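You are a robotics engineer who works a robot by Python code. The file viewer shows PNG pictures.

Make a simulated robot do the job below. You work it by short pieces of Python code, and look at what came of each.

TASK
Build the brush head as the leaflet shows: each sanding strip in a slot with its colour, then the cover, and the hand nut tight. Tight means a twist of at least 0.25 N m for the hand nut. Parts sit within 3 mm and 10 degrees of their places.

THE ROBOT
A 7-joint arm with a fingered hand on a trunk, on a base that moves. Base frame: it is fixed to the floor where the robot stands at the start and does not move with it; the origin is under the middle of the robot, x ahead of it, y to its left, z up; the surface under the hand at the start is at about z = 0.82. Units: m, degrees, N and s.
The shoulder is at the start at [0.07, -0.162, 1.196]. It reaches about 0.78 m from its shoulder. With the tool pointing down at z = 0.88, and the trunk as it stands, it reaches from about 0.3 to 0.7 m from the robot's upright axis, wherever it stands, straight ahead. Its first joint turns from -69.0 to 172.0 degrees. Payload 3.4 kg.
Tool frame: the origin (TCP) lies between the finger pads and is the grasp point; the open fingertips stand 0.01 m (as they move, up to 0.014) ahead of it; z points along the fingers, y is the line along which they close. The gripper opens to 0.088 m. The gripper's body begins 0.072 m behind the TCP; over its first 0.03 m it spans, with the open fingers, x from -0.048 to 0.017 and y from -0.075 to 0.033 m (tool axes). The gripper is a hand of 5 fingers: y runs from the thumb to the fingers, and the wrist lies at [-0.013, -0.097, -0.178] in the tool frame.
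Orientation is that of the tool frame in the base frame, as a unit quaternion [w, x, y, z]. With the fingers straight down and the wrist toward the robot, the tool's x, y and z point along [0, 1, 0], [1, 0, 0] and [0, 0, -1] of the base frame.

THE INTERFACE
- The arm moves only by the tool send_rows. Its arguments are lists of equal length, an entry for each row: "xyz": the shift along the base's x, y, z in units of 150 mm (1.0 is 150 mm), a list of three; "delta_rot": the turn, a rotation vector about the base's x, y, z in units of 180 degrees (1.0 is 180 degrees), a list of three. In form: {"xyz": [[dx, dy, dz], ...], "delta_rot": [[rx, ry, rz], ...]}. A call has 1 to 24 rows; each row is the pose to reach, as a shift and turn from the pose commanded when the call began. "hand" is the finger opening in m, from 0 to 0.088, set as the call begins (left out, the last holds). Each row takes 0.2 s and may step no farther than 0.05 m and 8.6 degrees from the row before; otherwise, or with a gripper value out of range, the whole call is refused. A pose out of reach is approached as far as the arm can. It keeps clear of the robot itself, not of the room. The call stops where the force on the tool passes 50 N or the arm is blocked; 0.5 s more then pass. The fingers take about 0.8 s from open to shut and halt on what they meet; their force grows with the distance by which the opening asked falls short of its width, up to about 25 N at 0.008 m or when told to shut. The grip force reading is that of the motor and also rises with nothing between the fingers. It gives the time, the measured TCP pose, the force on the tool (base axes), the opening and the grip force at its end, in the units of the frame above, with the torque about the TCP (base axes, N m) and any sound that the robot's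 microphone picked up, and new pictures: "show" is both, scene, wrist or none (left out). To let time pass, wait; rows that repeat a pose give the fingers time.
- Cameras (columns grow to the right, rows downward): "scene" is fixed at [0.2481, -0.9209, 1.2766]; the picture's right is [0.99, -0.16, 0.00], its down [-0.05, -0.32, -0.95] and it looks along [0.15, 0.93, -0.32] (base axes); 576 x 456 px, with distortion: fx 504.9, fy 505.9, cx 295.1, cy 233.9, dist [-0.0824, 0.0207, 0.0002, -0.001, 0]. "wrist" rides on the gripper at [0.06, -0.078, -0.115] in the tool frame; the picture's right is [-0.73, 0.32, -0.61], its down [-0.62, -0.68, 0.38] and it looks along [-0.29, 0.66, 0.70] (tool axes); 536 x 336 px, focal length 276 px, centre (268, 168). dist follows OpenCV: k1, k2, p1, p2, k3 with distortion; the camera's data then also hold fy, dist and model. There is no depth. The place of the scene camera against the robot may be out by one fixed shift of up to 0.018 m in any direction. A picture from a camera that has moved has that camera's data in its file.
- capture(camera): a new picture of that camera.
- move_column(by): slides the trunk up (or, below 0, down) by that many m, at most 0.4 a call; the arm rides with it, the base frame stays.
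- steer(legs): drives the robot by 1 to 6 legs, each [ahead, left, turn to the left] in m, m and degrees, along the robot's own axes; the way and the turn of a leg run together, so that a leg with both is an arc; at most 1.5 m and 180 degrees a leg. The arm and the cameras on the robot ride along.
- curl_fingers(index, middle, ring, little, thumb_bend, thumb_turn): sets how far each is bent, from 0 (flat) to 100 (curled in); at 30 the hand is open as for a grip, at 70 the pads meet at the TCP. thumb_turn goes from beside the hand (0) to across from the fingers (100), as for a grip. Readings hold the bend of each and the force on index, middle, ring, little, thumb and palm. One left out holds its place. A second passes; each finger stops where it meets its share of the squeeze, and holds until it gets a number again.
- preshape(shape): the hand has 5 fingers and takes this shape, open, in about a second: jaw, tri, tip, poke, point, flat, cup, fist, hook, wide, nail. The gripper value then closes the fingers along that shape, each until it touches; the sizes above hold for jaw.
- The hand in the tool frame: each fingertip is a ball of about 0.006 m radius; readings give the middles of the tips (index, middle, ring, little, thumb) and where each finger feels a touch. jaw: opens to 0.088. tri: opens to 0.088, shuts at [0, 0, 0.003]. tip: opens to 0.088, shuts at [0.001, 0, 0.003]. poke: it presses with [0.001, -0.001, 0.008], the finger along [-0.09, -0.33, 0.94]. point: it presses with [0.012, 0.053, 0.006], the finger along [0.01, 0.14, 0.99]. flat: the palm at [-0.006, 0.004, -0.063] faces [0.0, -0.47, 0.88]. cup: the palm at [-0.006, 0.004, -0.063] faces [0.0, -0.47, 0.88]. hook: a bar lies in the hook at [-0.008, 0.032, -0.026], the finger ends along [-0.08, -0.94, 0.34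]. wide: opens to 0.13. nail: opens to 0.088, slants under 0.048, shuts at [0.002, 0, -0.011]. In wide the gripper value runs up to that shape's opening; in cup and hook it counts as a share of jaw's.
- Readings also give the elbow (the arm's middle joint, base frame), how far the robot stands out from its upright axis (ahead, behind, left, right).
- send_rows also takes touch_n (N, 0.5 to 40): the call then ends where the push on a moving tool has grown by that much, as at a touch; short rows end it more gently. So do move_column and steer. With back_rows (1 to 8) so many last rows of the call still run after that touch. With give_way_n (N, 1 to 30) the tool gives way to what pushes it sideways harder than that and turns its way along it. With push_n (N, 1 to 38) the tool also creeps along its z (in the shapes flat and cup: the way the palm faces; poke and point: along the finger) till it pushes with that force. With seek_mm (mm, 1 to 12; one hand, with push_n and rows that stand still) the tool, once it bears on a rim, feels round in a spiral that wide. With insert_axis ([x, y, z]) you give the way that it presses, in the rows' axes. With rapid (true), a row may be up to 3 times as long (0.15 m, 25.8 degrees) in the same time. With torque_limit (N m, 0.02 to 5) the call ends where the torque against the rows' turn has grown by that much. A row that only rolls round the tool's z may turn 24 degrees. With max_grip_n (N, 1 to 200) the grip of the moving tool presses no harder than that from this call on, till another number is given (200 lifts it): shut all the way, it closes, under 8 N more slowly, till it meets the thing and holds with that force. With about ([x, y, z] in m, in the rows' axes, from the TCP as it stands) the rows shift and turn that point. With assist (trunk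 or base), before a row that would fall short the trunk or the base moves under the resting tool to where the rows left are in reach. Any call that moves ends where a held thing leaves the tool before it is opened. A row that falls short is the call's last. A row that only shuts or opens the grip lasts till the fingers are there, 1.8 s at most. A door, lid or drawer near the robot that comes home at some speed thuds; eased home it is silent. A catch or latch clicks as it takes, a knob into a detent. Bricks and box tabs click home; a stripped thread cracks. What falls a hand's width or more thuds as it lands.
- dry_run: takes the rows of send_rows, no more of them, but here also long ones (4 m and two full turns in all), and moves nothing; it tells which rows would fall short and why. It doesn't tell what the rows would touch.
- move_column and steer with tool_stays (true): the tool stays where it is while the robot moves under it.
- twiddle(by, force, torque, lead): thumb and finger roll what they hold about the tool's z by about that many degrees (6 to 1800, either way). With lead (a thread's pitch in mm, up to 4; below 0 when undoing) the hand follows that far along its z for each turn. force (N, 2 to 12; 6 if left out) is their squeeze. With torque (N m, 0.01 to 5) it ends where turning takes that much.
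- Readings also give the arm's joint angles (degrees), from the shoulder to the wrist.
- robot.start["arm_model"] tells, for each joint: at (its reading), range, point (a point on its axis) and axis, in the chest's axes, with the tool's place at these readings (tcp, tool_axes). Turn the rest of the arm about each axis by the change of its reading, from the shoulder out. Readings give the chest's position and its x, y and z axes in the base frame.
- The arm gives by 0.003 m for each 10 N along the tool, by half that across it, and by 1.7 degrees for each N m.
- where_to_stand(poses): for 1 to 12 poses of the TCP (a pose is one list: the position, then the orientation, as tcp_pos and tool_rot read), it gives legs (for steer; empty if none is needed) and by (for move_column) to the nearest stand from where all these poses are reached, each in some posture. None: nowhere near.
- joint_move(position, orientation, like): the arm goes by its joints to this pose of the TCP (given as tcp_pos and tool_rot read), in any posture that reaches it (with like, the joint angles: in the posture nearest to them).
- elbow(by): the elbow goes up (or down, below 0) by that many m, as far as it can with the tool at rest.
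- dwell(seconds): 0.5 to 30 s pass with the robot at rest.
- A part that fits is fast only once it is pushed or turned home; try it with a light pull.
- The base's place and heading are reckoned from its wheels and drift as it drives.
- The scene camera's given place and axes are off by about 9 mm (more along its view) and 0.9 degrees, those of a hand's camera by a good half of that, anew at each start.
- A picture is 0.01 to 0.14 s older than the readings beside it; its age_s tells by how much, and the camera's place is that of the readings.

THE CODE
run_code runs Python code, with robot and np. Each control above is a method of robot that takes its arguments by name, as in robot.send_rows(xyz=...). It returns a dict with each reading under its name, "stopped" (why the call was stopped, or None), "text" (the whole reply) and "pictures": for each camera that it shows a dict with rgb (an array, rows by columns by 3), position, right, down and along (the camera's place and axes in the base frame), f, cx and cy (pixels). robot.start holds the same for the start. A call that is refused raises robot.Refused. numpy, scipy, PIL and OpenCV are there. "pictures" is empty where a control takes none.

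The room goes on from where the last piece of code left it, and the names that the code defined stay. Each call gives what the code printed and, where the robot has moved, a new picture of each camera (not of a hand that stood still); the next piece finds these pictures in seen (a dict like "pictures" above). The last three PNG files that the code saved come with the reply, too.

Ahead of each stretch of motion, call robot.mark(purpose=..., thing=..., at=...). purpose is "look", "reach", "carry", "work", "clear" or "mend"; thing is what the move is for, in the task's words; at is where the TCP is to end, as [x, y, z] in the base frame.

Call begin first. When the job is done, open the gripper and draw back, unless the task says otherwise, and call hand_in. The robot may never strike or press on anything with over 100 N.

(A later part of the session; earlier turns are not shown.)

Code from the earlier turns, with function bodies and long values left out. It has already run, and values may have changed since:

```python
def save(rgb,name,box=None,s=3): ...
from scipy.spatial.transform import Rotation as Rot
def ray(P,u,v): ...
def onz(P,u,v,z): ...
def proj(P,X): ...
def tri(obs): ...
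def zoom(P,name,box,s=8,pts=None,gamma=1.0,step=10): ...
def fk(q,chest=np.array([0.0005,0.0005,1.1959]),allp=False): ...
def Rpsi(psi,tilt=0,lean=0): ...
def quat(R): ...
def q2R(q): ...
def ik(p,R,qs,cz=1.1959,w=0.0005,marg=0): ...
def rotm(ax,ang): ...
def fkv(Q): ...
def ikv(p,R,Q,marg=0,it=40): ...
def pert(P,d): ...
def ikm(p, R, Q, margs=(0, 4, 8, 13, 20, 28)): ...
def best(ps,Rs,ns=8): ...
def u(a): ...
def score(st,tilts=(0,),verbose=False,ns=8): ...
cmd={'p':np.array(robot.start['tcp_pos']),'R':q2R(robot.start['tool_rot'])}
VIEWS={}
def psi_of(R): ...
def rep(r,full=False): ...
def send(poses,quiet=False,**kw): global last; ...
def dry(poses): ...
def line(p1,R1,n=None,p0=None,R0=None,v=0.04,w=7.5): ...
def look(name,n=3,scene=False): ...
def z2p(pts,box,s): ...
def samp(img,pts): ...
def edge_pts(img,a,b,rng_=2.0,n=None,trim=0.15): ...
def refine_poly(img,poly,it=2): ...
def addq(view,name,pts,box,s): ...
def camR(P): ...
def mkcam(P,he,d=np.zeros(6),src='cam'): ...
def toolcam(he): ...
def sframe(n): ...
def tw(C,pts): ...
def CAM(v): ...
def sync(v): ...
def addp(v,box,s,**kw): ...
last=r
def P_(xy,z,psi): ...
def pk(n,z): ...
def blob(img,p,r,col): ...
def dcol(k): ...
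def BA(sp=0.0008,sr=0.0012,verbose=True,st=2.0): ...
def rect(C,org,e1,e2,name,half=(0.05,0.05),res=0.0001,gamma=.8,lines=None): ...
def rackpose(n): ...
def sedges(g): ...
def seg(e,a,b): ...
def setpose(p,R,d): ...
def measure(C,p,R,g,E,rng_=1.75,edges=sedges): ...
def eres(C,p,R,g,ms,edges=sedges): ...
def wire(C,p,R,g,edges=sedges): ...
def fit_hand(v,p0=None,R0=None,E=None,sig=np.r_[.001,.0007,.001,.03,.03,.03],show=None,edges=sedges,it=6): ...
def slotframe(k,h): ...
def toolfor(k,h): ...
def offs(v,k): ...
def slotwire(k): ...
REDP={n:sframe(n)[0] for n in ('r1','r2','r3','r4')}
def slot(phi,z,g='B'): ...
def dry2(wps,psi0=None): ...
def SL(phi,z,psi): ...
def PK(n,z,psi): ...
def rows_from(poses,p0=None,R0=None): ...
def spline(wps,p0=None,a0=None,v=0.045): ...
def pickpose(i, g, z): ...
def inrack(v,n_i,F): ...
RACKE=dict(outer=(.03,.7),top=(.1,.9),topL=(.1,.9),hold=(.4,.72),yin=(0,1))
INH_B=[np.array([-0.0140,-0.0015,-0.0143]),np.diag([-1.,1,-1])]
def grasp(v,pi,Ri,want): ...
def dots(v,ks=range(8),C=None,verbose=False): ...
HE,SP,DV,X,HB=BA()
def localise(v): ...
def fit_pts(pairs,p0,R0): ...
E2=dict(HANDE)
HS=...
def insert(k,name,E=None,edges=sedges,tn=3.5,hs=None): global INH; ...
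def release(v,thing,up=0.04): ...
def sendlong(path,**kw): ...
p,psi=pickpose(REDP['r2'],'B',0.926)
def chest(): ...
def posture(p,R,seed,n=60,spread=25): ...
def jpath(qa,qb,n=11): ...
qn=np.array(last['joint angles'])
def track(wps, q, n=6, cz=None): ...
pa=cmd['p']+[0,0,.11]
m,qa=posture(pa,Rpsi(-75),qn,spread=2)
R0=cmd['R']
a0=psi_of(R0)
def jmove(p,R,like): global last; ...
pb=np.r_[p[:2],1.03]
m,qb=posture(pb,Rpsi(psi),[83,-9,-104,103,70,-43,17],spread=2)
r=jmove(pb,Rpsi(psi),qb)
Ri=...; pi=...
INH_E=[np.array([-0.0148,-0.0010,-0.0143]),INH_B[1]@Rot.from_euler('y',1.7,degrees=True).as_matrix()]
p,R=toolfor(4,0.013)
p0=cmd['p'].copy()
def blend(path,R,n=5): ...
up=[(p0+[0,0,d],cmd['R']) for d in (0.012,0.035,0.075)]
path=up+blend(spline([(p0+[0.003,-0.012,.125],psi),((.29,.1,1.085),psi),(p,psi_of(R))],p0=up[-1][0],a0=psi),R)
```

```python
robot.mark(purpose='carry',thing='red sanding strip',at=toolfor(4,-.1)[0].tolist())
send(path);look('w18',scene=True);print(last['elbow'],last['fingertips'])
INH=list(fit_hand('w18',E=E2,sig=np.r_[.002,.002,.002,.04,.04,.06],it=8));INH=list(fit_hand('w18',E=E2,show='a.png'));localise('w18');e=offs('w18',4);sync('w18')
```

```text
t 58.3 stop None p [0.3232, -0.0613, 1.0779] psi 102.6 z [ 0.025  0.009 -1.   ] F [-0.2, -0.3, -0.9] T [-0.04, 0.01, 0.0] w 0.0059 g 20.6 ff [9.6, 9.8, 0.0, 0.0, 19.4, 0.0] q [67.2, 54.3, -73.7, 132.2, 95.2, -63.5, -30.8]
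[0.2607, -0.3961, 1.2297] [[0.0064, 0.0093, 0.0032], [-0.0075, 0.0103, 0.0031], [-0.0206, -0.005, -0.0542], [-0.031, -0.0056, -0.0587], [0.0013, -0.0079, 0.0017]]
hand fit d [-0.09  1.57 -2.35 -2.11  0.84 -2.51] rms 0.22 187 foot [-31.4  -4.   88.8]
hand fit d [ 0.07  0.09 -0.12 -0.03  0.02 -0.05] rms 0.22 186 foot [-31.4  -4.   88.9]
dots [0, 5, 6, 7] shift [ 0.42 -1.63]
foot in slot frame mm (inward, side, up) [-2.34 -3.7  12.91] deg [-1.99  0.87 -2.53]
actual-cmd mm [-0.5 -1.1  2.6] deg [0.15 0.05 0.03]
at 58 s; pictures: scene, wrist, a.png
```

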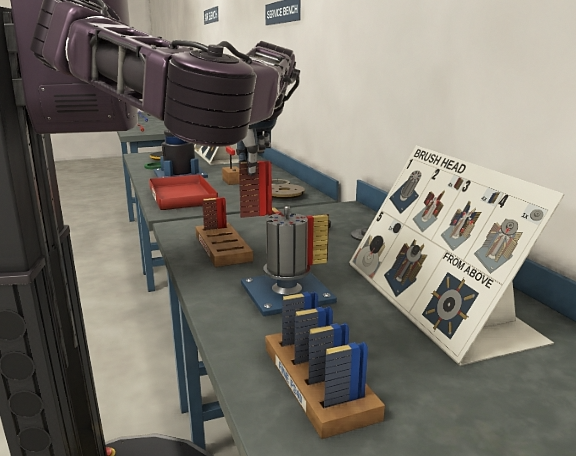

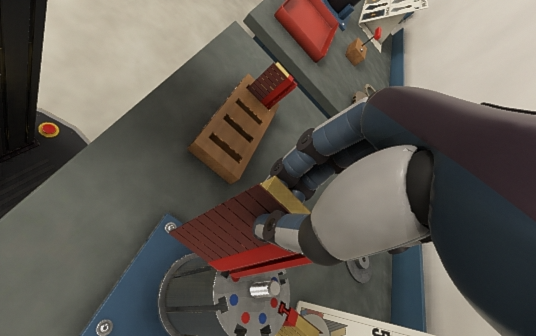

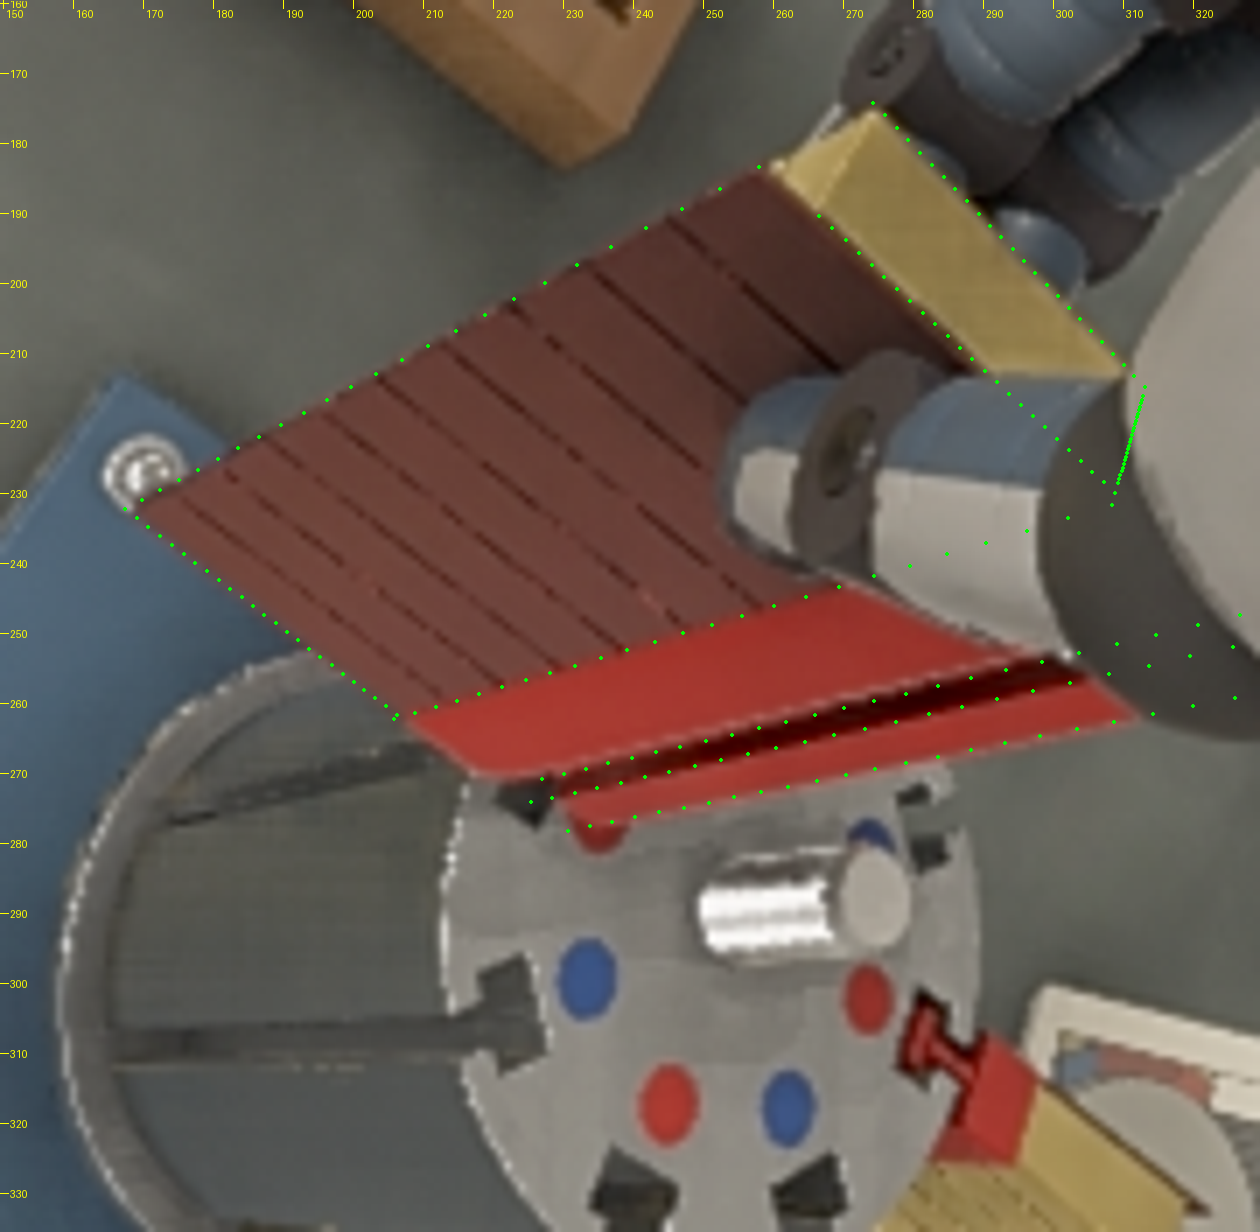

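```python
def align_insert(k,v,E=None,EI=None,edges=sedges,lim=0.003):
    global INH
    send(line(*toolfor(k,0.006),n=3));look(v)
    INH=list(fit_hand(v,E=E or E2,edges=edges,show='c.png'));localise(v);e=offs(v,k);sync(v)
    if np.linalg.norm(e[:2])<lim and e[2]>0.0015:
        e=insert(k,v+'i',E=EI,edges=edges,hs=[max(0.003,e[2]-0.002)]+HS);zoom(VIEWS[v+'is'],'b.png',(235,170,345,290),9,gamma=.8)
    return e
align_insert(4,'w19')
```

```text
t 59.2 stop None p [0.3283, -0.0626, 1.0701] psi 105.1 z [ 0.033  0.043 -0.999] F [0.3, 0.1, 0.4] T [0.02, 0.0, 0.0] w 0.0064 g 20.7 ff [8.6, 11.2, 0.0, 0.1, 19.9, 0.1] q [65.3, 55.0, -73.6, 130.4, 96.9, -62.3, -37.3]
hand fit d [-0.32 -0.32  0.01  0.53 -0.81 -0.73] rms 0.22 185 foot [-32.5  -3.7  88.7]
dots [0, 5, 6, 7] shift [-0.27  0.85]
foot in slot frame mm (inward, side, up) [ 2.48 -2.13  5.68] deg [ 0.25 -0.73 -0.67]
actual-cmd mm [ 1.9 -1.7 -0.6] deg [-0.29  0.02  0.07]
at 59 s; pictures: scene, wrist, c.png
```

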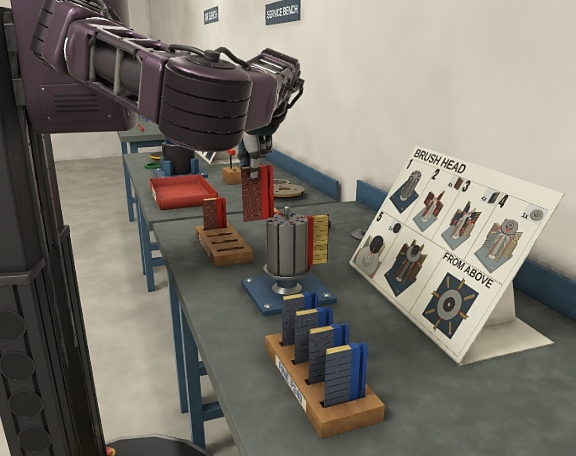

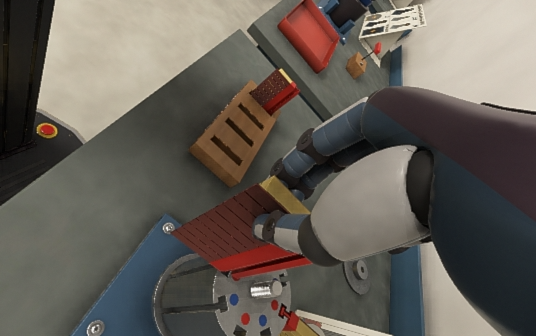

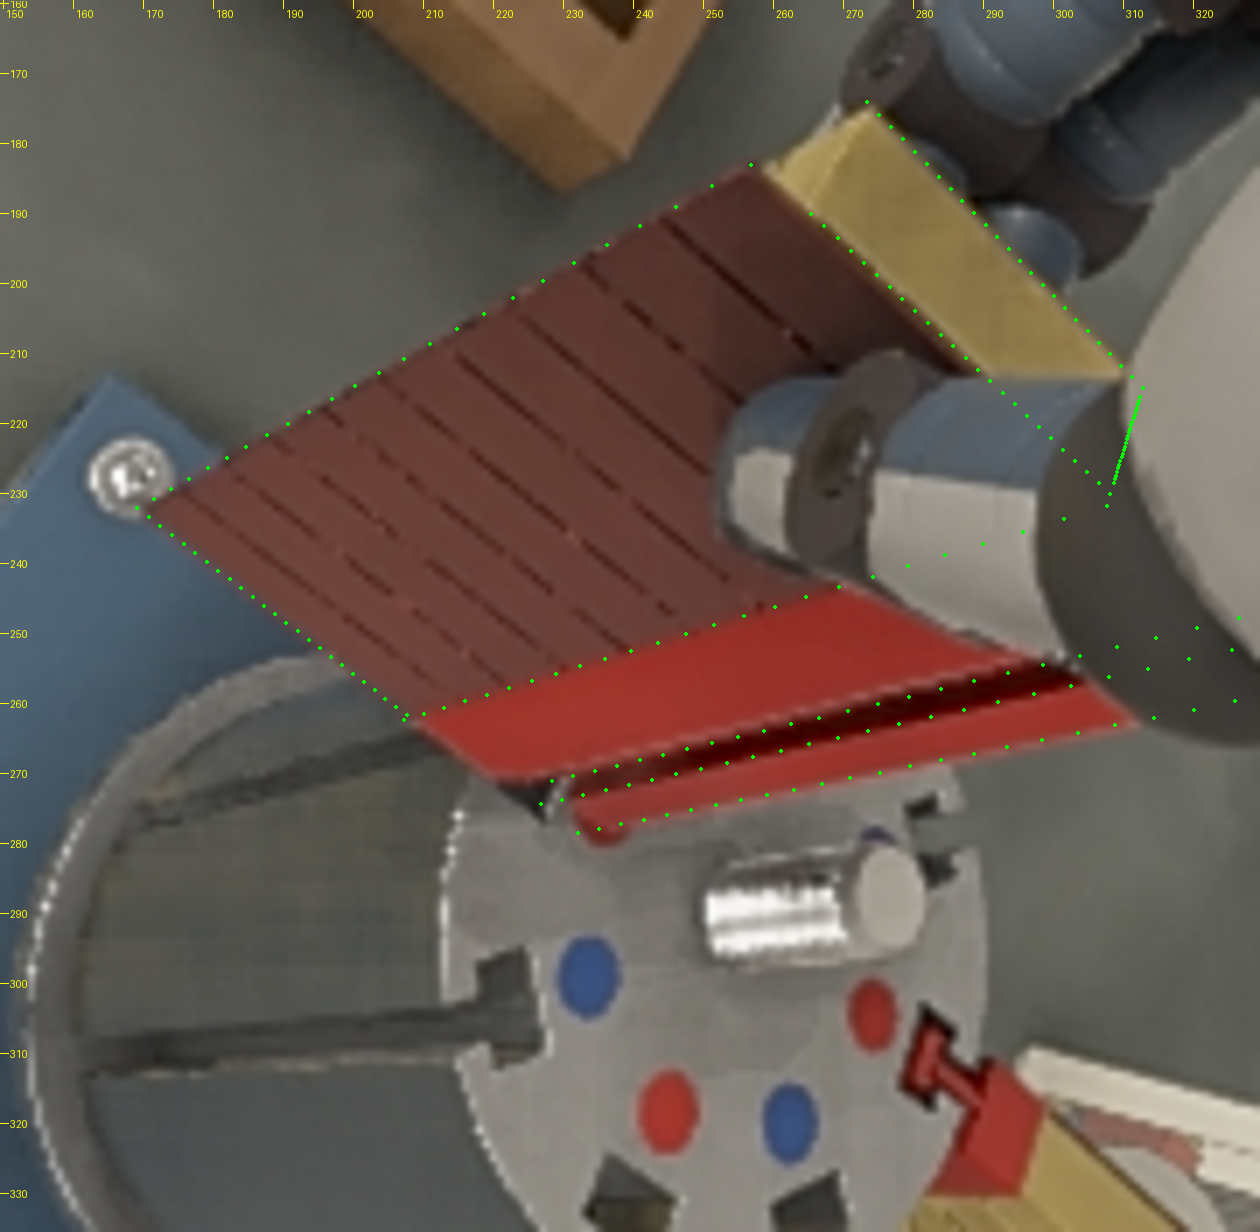

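```python
def align_insert(k,v,h=0.004,n=2,E=None,EI=None,edges=sedges,lim=0.0022):
    global INH
    send(line(*toolfor(k,h),n=n));look(v)
    INH=list(fit_hand(v,E=E or E2,edges=edges,show='c.png'));localise(v);e=offs(v,k);sync(v)
    if np.linalg.norm(e[:2])<lim and e[2]>0.0005:
        e=insert(k,v+'i',E=EI,edges=edges,hs=[max(0.0025,e[2]-0.002)]+HS);zoom(VIEWS[v+'is'],'b.png',(235,170,345,290),9,gamma=.8)
    return e
align_insert(4,'w20')
```

```text
t 59.9 stop None p [0.3243, -0.0608, 1.069] psi 105.8 z [ 0.023  0.036 -0.999] F [-0.3, 0.7, -0.8] T [-0.03, -0.01, -0.01] w 0.0065 g 19.8 ff [8.7, 11.3, 0.1, 0.1, 20.0, 0.0] q [65.3, 54.2, -73.8, 130.2, 97.2, -62.9, -37.3]
hand fit d [-0.22 -0.09  0.17  0.02 -0.18 -0.05] rms 0.23 185 foot [-32.6  -3.8  88.4]
dots [0, 5, 6, 7] shift [ 0.9  -0.21]
foot in slot frame mm (inward, side, up) [-0.44  0.45  4.8 ] deg [ 0.02 -0.19  0.01]
actual-cmd mm [-0.7  0.4  0.6] deg [ 0.   -0.01  0.06]
t 65.7 stop stopped in row 18: the force on the tool changed by as much as was asked; the commanded pose now lies on the row's line, as far along as the tool got p [0.3268, -0.0623, 0.9622] psi 105.8 z [ 0.023  0.036 -0.999] F [-0.7, 0.3, 1.0] T [-0.02, -0.02, 0.02] w 0.0055 g 20.0 ff [8.4, 11.5, 0.0, 0.1, 19.8, 0.1] q [54.2, 52.0, -81.4, 121.0, 87.2, -53.9, -47.5]
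hand fit d [-0.05  0.03  0.19  0.28 -0.2   0.55] rms 0.17 105 foot [-33.   -3.1  88.2]
foot in slot frame mm (inward, side, up) [  0.95   1.22 -99.51] deg [ 0.29 -0.39  0.6 ]
at 66 s; pictures: scene, wrist, c.png, a.png, b.png
```

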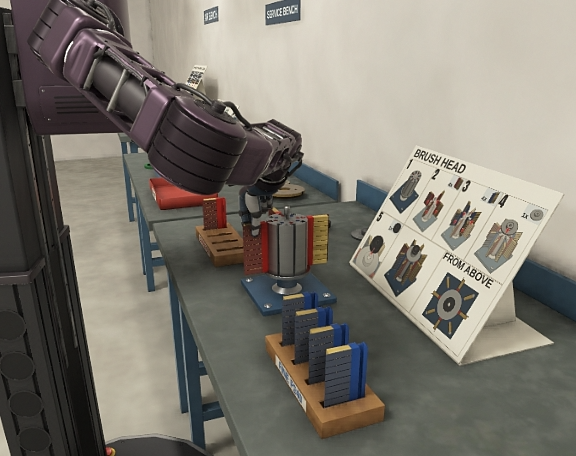

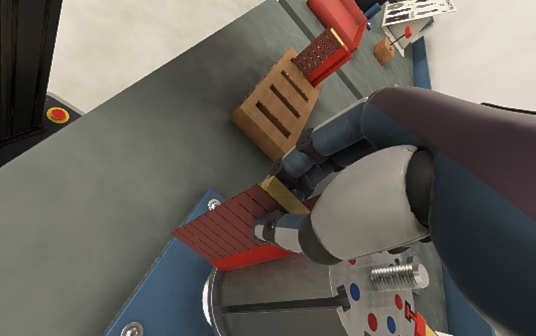

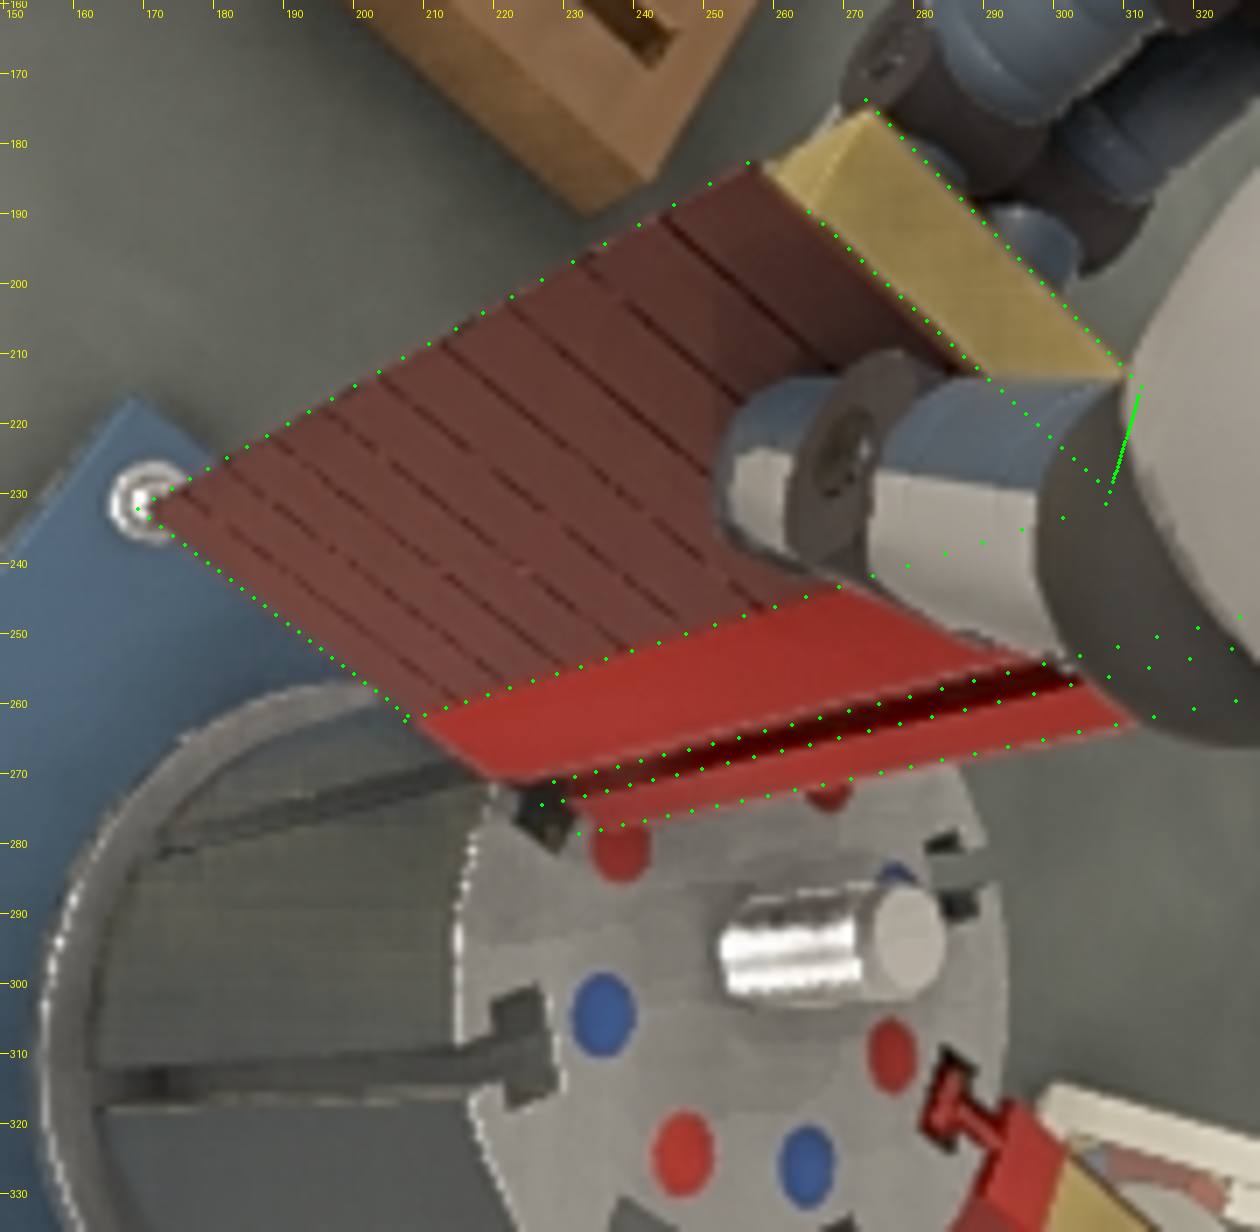

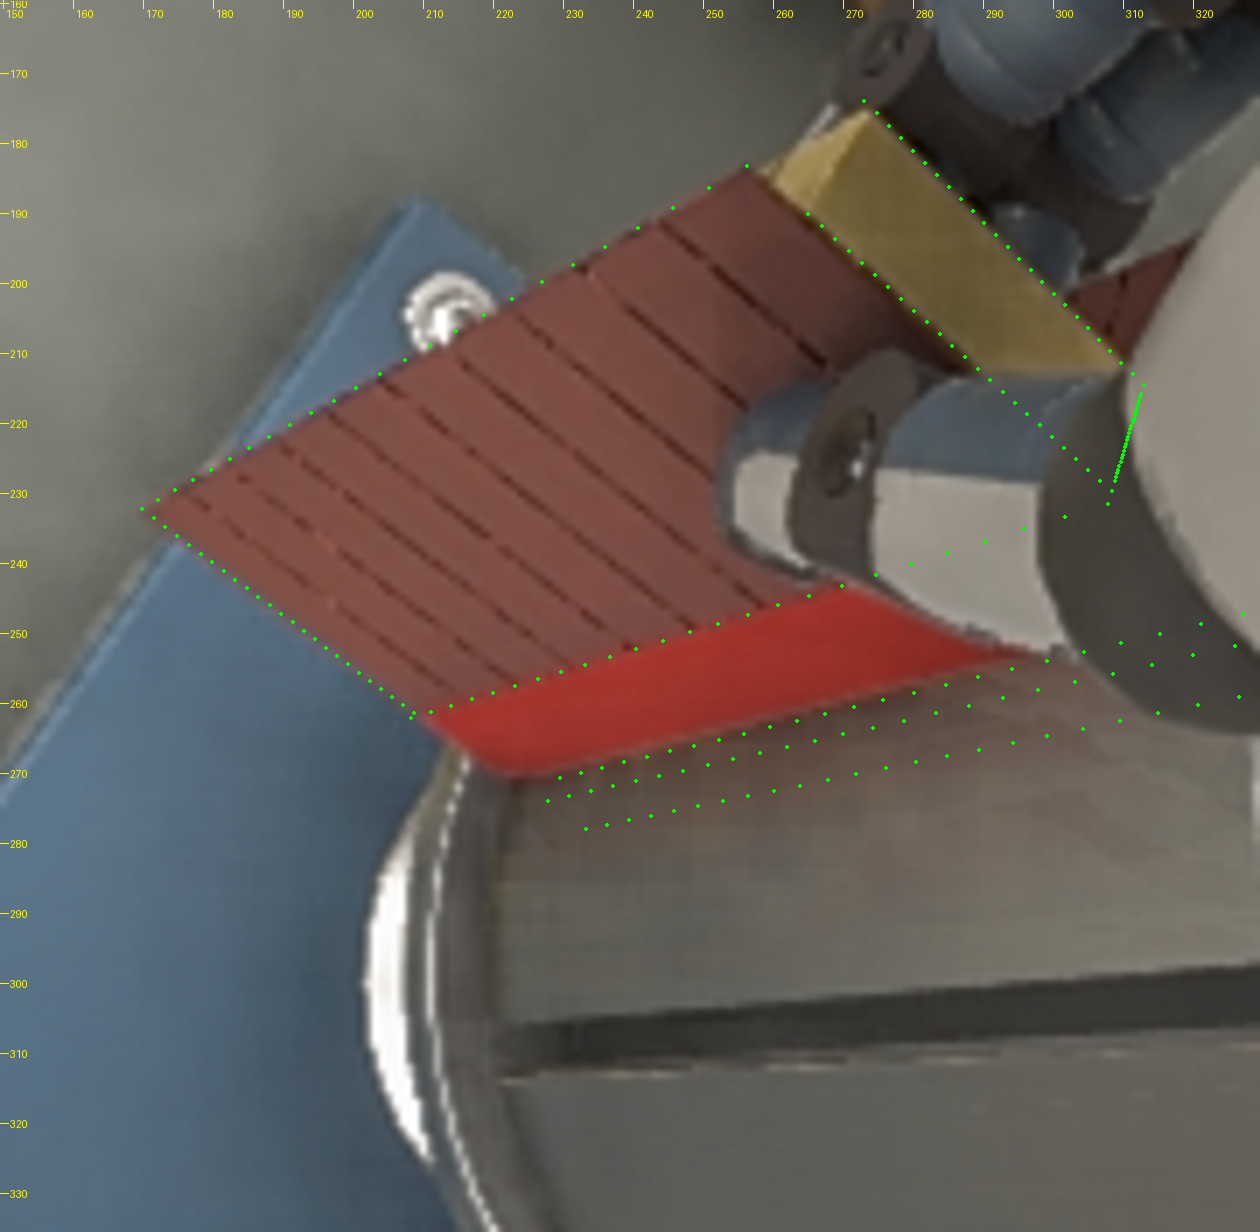

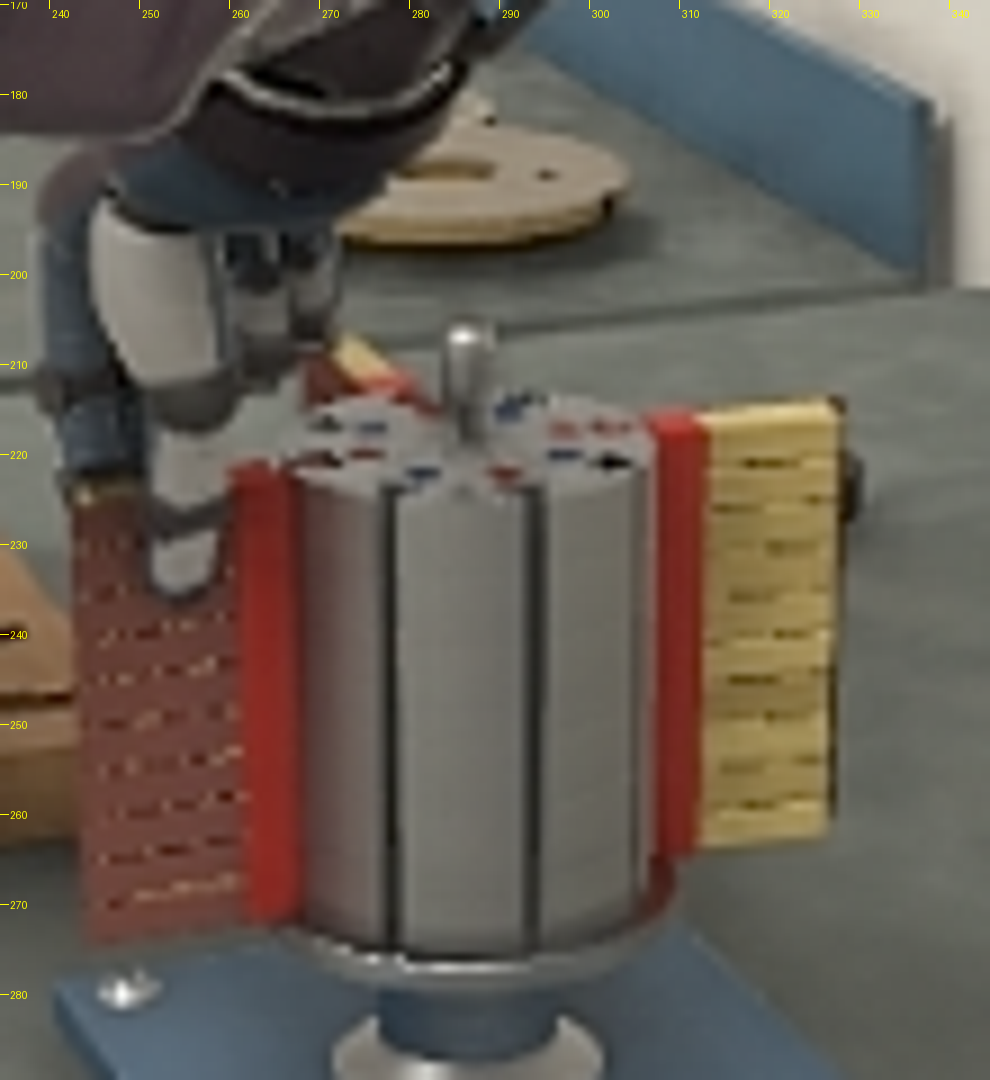

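```python
release('w20i','red sanding strip')
p,psi=pickpose(REDP['r1'],'B',0.926)
robot.mark(purpose='reach',thing='red sanding strip',at=[p[0],p[1],0.91])
path=spline([((0.29,0.1,1.01),psi),((p[0]+.003,p[1]-.012,0.97),psi),(p,psi)],v=0.047);print(len(path))
dry(path)
r=send(path);print(r['elbow']);look('w21',scene=True)
pi,Ri=inrack('w21',*rackpose('r1'));print(pi)
pi,Ri=fit_hand('w21',pi,Ri,RACKE,sig=np.r_[.002,.002,.001,.005,.005,.01],show='a.png');print(pi)
```

```text
actual-cmd mm [-0.6  1.1  2.4] deg [0.01 0.09 0.19]
t 67.6 stop None p [0.3243, -0.0618, 1.004] psi 105.9 z [ 0.  0. -1.] F [0.4, 0.3, 0.9] T [0.02, 0.01, -0.01] w 0.0318 g 0.0 ff [0.0, 0.0, 0.0, 0.1, 0.0, 0.0] q [59.3, 52.1, -79.1, 125.3, 90.1, -59.8, -40.7]
10
every row is in reach
fingertips at the last pose, as now bent (base frame): [[0.234, 0.321, 0.92], [0.248, 0.324, 0.92], [0.268, 0.3, 0.97], [0.277, 0.3, 0.975], [0.251, 0.278, 0.92]]
t 70.6 stop None p [0.2466, 0.3017, 0.9207] psi 102.5 z [-0.004  0.002 -1.   ] F [0.3, -0.6, -0.2] T [-0.01, -0.02, -0.04] w 0.0318 g 0.1 ff [0.1, 0.0, 0.1, 0.0, 0.0, 0.0] q [49.7, -15.2, -93.6, 81.1, 54.7, -54.3, -6.8]
[0.2905, -0.0519, 1.1081]
[-0.0128 -0.0014 -0.0066]
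hand fit d [-0.58 -1.14 -1.05 -0.09  0.42 -0.16] rms 0.32 96 foot [-32.8  -3.2  94.6]
[-0.0122 -0.0025 -0.0056]
at 71 s; pictures: scene, wrist, a.png
```

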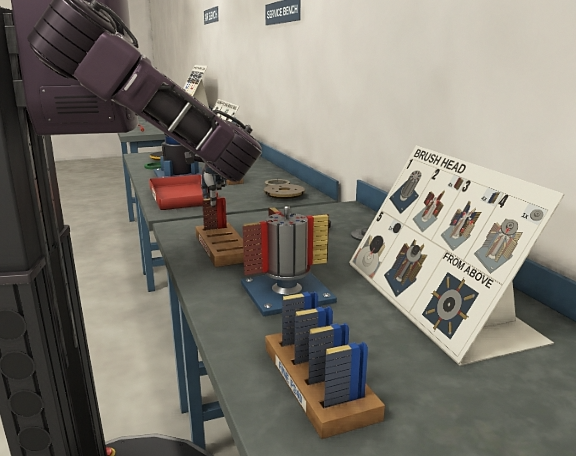

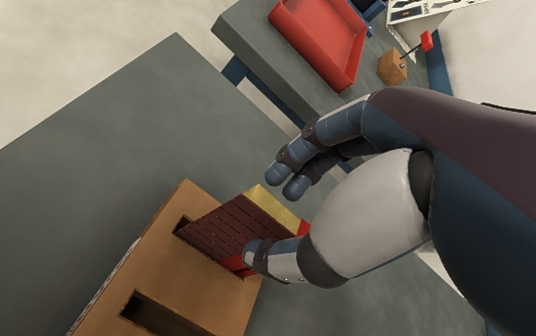

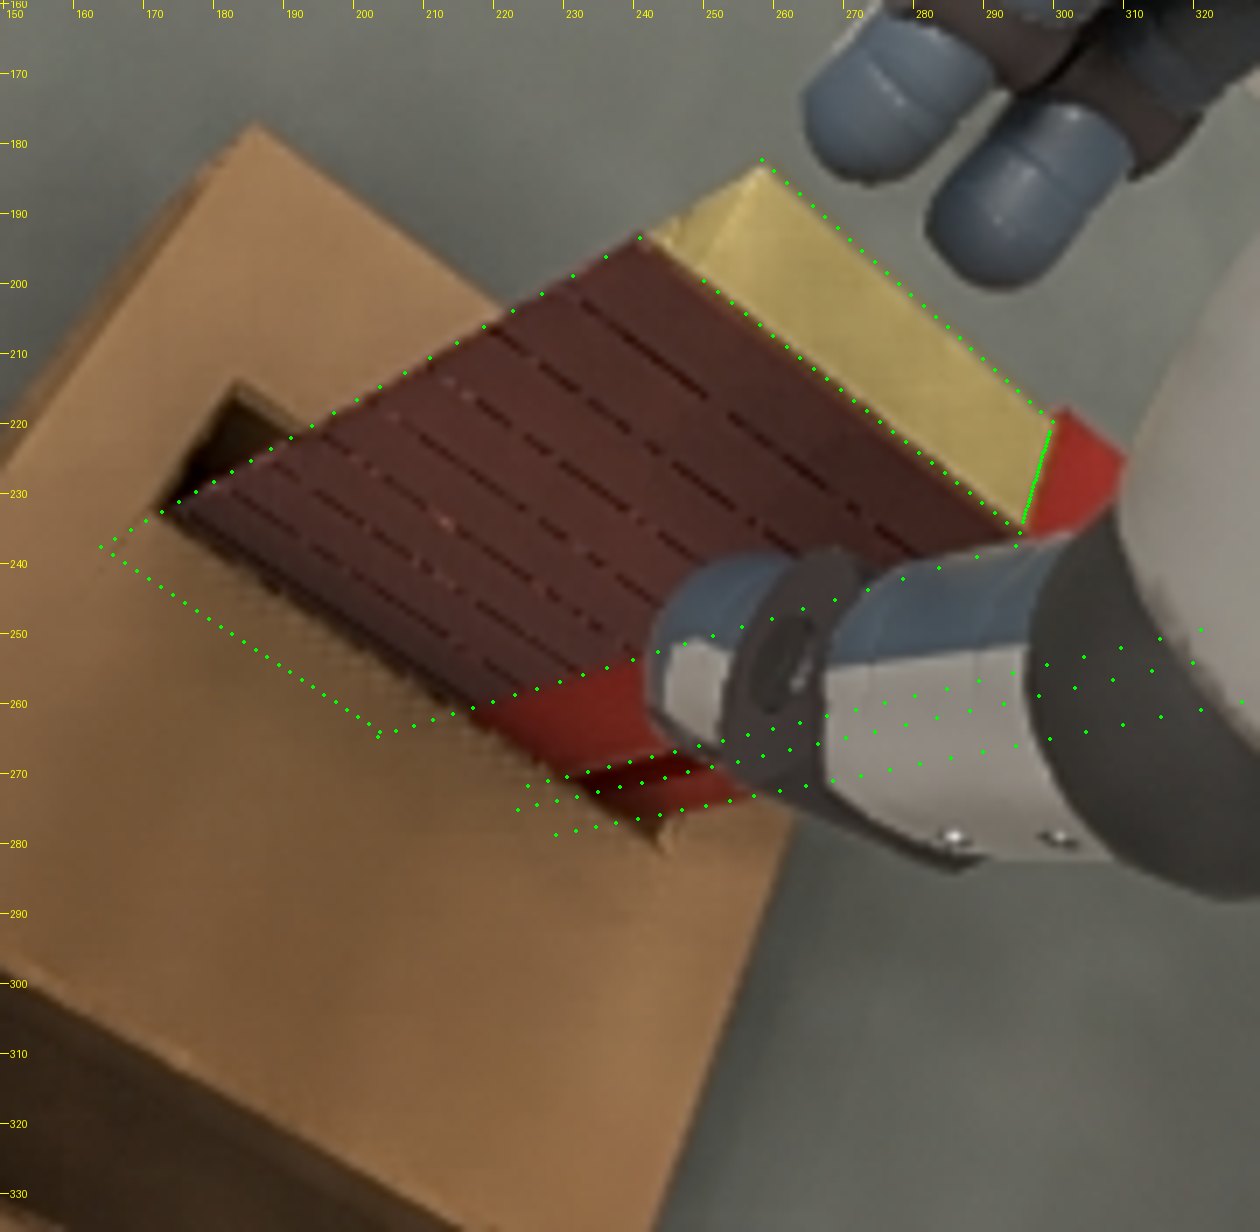

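```python
INH_B=[np.array([-0.0140,-0.0010,-0.0143]),np.diag([-1.,1,-1])]
grasp('w21',pi,Ri,INH_B)
assert last['gripper_width']>0.003 and min(last['finger forces'][:2])>2
INH=[INH_E[0].copy(),INH_E[1].copy()]
for cz in (1.36,1.42):
    print(cz);track([((.28,.2,1.06),103),((.33,.05,1.1),155),SL(-77,1.085,193),SL(-77,.96,193)],last['joint angles'],cz=cz)
robot.mark(purpose='carry',thing='red sanding strip',at=toolfor(6,-.1)[0].tolist())
r=robot.move_column(by=0.12);last=r;rep(r);cmd['p']=cmd['p']+[0,0,.12]
look('w22');INH=list(fit_hand('w22',E=E2,sig=np.r_[.002,.002,.002,.04,.04,.06],it=8));INH=list(fit_hand('w22',E=E2,show='a.png'));sync('w22')
p,R=toolfor(6,0.012);print(p,psi_of(R))
path=blend(spline([((.29,.16,1.085),125),((.34,.0,1.095),165),((.39,-.09,1.09),187),(p,psi_of(R)%360)]),R);print(len(path))
dry(path+[toolfor(6,-.1)])
```

```text
actual-cmd mm [ 0.5 -0.1 -6.8] deg [0.25 0.07 0.03]
t 73.3 stop None p [0.2457, 0.2997, 0.9129] psi 102.5 z [-0.004  0.002 -1.   ] F [-0.4, -0.6, -0.2] T [0.02, 0.05, 0.0] w 0.0059 g 20.2 ff [9.5, 8.8, 0.1, 0.1, 18.2, 0.1] q [46.5, -14.7, -91.7, 80.4, 52.7, -55.5, -9.4]
[[0.0065, 0.006, 0.0025], [-0.0075, 0.0053, 0.0034], None, None, [0.0, -0.0062, 0.0024]]
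1.36
[0.28 0.2  1.06] 103 margin 10.0 [ 56.   3. -83. 108.  61. -67.  -4.]
[0.33 0.05 1.1 ] 155 margin 10.0 [ 84.  19. -99. 102. 119. -71. -80.]
[ 0.408 -0.113  1.085] 193 margin 3.0 [ 107.   17. -140.   89.  138.  -78. -149.]
[ 0.408 -0.113  0.96 ] 193 margin 3.0 [  89.   12. -141.   74.  132.  -72. -153.]
1.42
[0.28 0.2  1.06] 103 margin 10.0 [ 51.   4. -88. 102.  58. -60.  -9.]
[0.33 0.05 1.1 ] 155 margin 10.0 [ 75.  18. -99.  97. 111. -71. -83.]
[ 0.408 -0.113  1.085] 193 margin 6.0 [  98.   15. -139.   84.  133.  -75. -149.]
[ 0.408 -0.113  0.96 ] 193 margin 6.0 [  78.    9. -141.   61.  131.  -71. -157.]
t 75.3 stop None p [0.2461, 0.2983, 1.0314] psi 102.5 z [-0.004  0.002 -1.   ] F [-0.1, 0.0, 0.3] T [-0.05, 0.0, 0.01] w 0.006 g 20.2 ff [10.1, 9.2, 0.0, 0.0, 19.3, 0.1] q [46.4, -14.8, -91.5, 80.4, 52.6, -55.7, -9.5]
hand fit d [-1.03  1.81 -1.18 -2.27 -2.27  0.41] rms 0.15 183 foot [-36.   -3.   86.6]
hand fit d [ 0.03  0.05 -0.06 -0.02  0.   -0.02] rms 0.15 183 foot [-36.   -3.   86.6]
actual-cmd mm [0.4 1.2 1.6] deg [-0.11  0.05  0.13]
[ 0.4069 -0.1124  1.0759] -167.8430899363373
13
every row is in reach
fingertips at the last pose, as now bent (base frame): [[0.4, -0.122, 0.962], [0.397, -0.107, 0.962], [0.409, -0.09, 1.019], [0.407, -0.08, 1.023], [0.416, -0.111, 0.962]]
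at 75 s; pictures: scene, wrist, a.png
```

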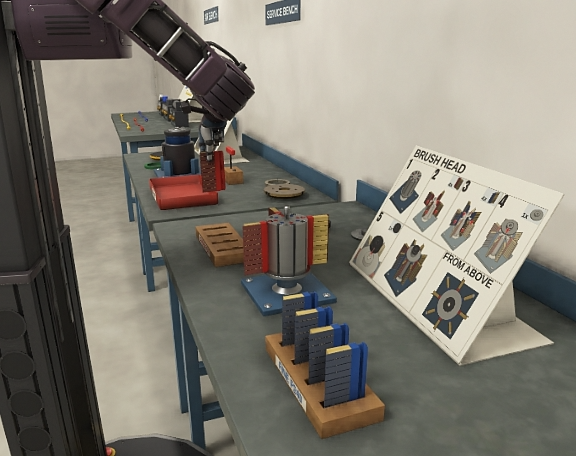

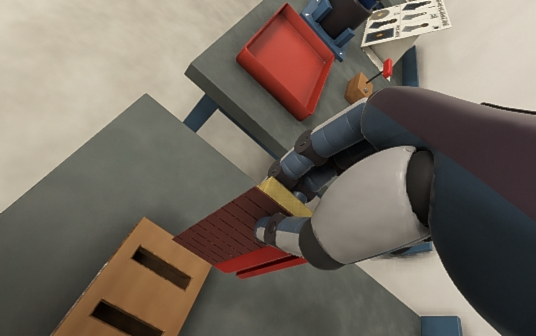

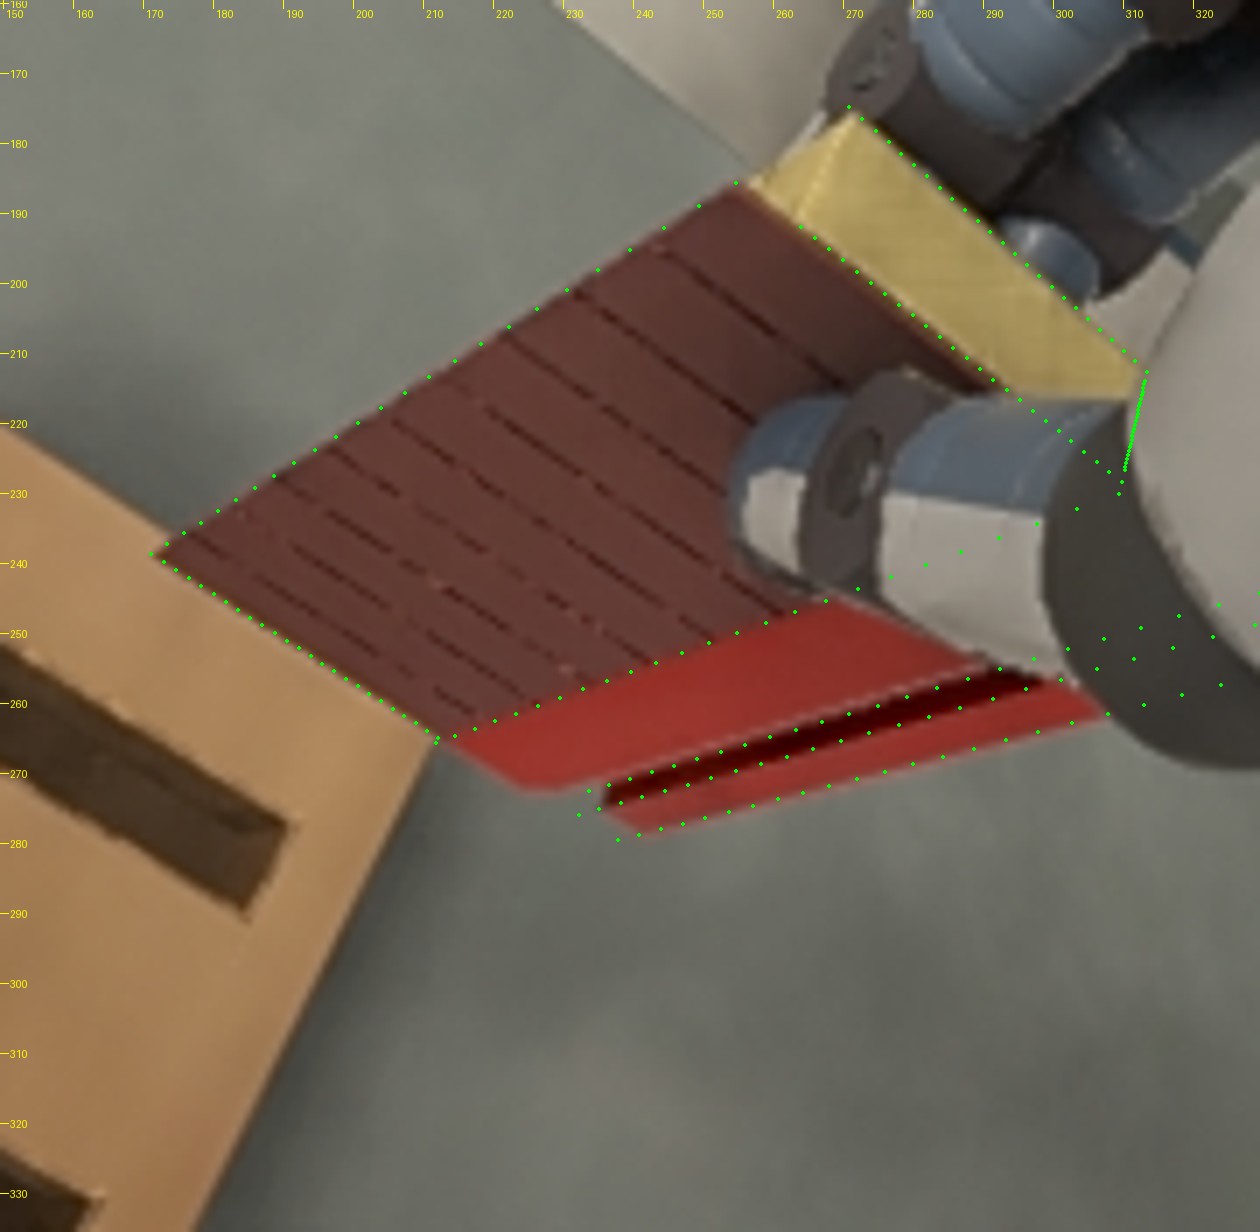

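```python
def clearance(path):
    pts=np.array([[x,y,-.1] for x in np.linspace(-.036,.024,9) for y in(-.006,.006)]);worst=9;prev=(cmd['p'],cmd['R'])
    for P,R in path:
        for p_,R_ in line(P,R,5,p0=prev[0],R0=prev[1]):
            W_=p_+(INH[0]+pts@INH[1].T)@R_.T;rr=np.linalg.norm(W_[:,:2]-HB[:2],axis=1)
            top=np.where(rr<0.018,HB[2]+HB[5],np.where(rr<0.1,HB[2],0));worst=min(worst,(W_[:,2]-top).min())
        prev=(P,R)
    return round(worst,4)
path=blend(spline([((.29,.16,1.09),125),((.335,.0,1.11),165),((.385,-.10,1.106),187),(p,psi_of(R)%360)]),R);print(len(path),clearance(path))
assert clearance(path)>0.008
dry(path+[toolfor(6,-.1)])
send(path);look('w23',scene=True)
INH=list(fit_hand('w23',E=E2,sig=np.r_[.002,.002,.002,.04,.04,.06],it=8));INH=list(fit_hand('w23',E=E2,show='a.png'));localise('w23');e=offs('w23',6);sync('w23')
```

```text
13 0.0106
every row is in reach
fingertips at the last pose, as now bent (base frame): [[0.4, -0.122, 0.962], [0.397, -0.107, 0.962], [0.409, -0.09, 1.019], [0.407, -0.08, 1.023], [0.416, -0.111, 0.962]]
t 78.9 stop None p [0.4069, -0.1131, 1.0782] psi -168.2 z [-0.034 -0.016 -0.999] F [0.7, -0.1, 0.1] T [0.02, -0.03, 0.01] w 0.0053 g 20.1 ff [11.5, 8.4, 0.0, 0.1, 20.0, 0.0] q [92.7, 17.6, -131.9, 80.5, 128.4, -81.0, -145.7]
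hand fit d [  0.19   1.    -3.68   1.03  -1.44 -10.13] rms 0.56 156 foot [-38.6  -4.3  89.7]
hand fit d [ 0.33  0.47 -0.75 -0.11  0.15 -0.63] rms 0.55 156 foot [-38.7  -4.2  90.5]
dots [0, 1, 2, 7] shift [ 1.34 -1.3 ]
foot in slot frame mm (inward, side, up) [ 1.4  -0.93 11.01] deg [  0.82  -1.39 -11.04]
actual-cmd mm [-0.3 -1.4  2.9] deg [ 0.12 -0.11 -0.28]
at 79 s; pictures: scene, wrist, a.png
```

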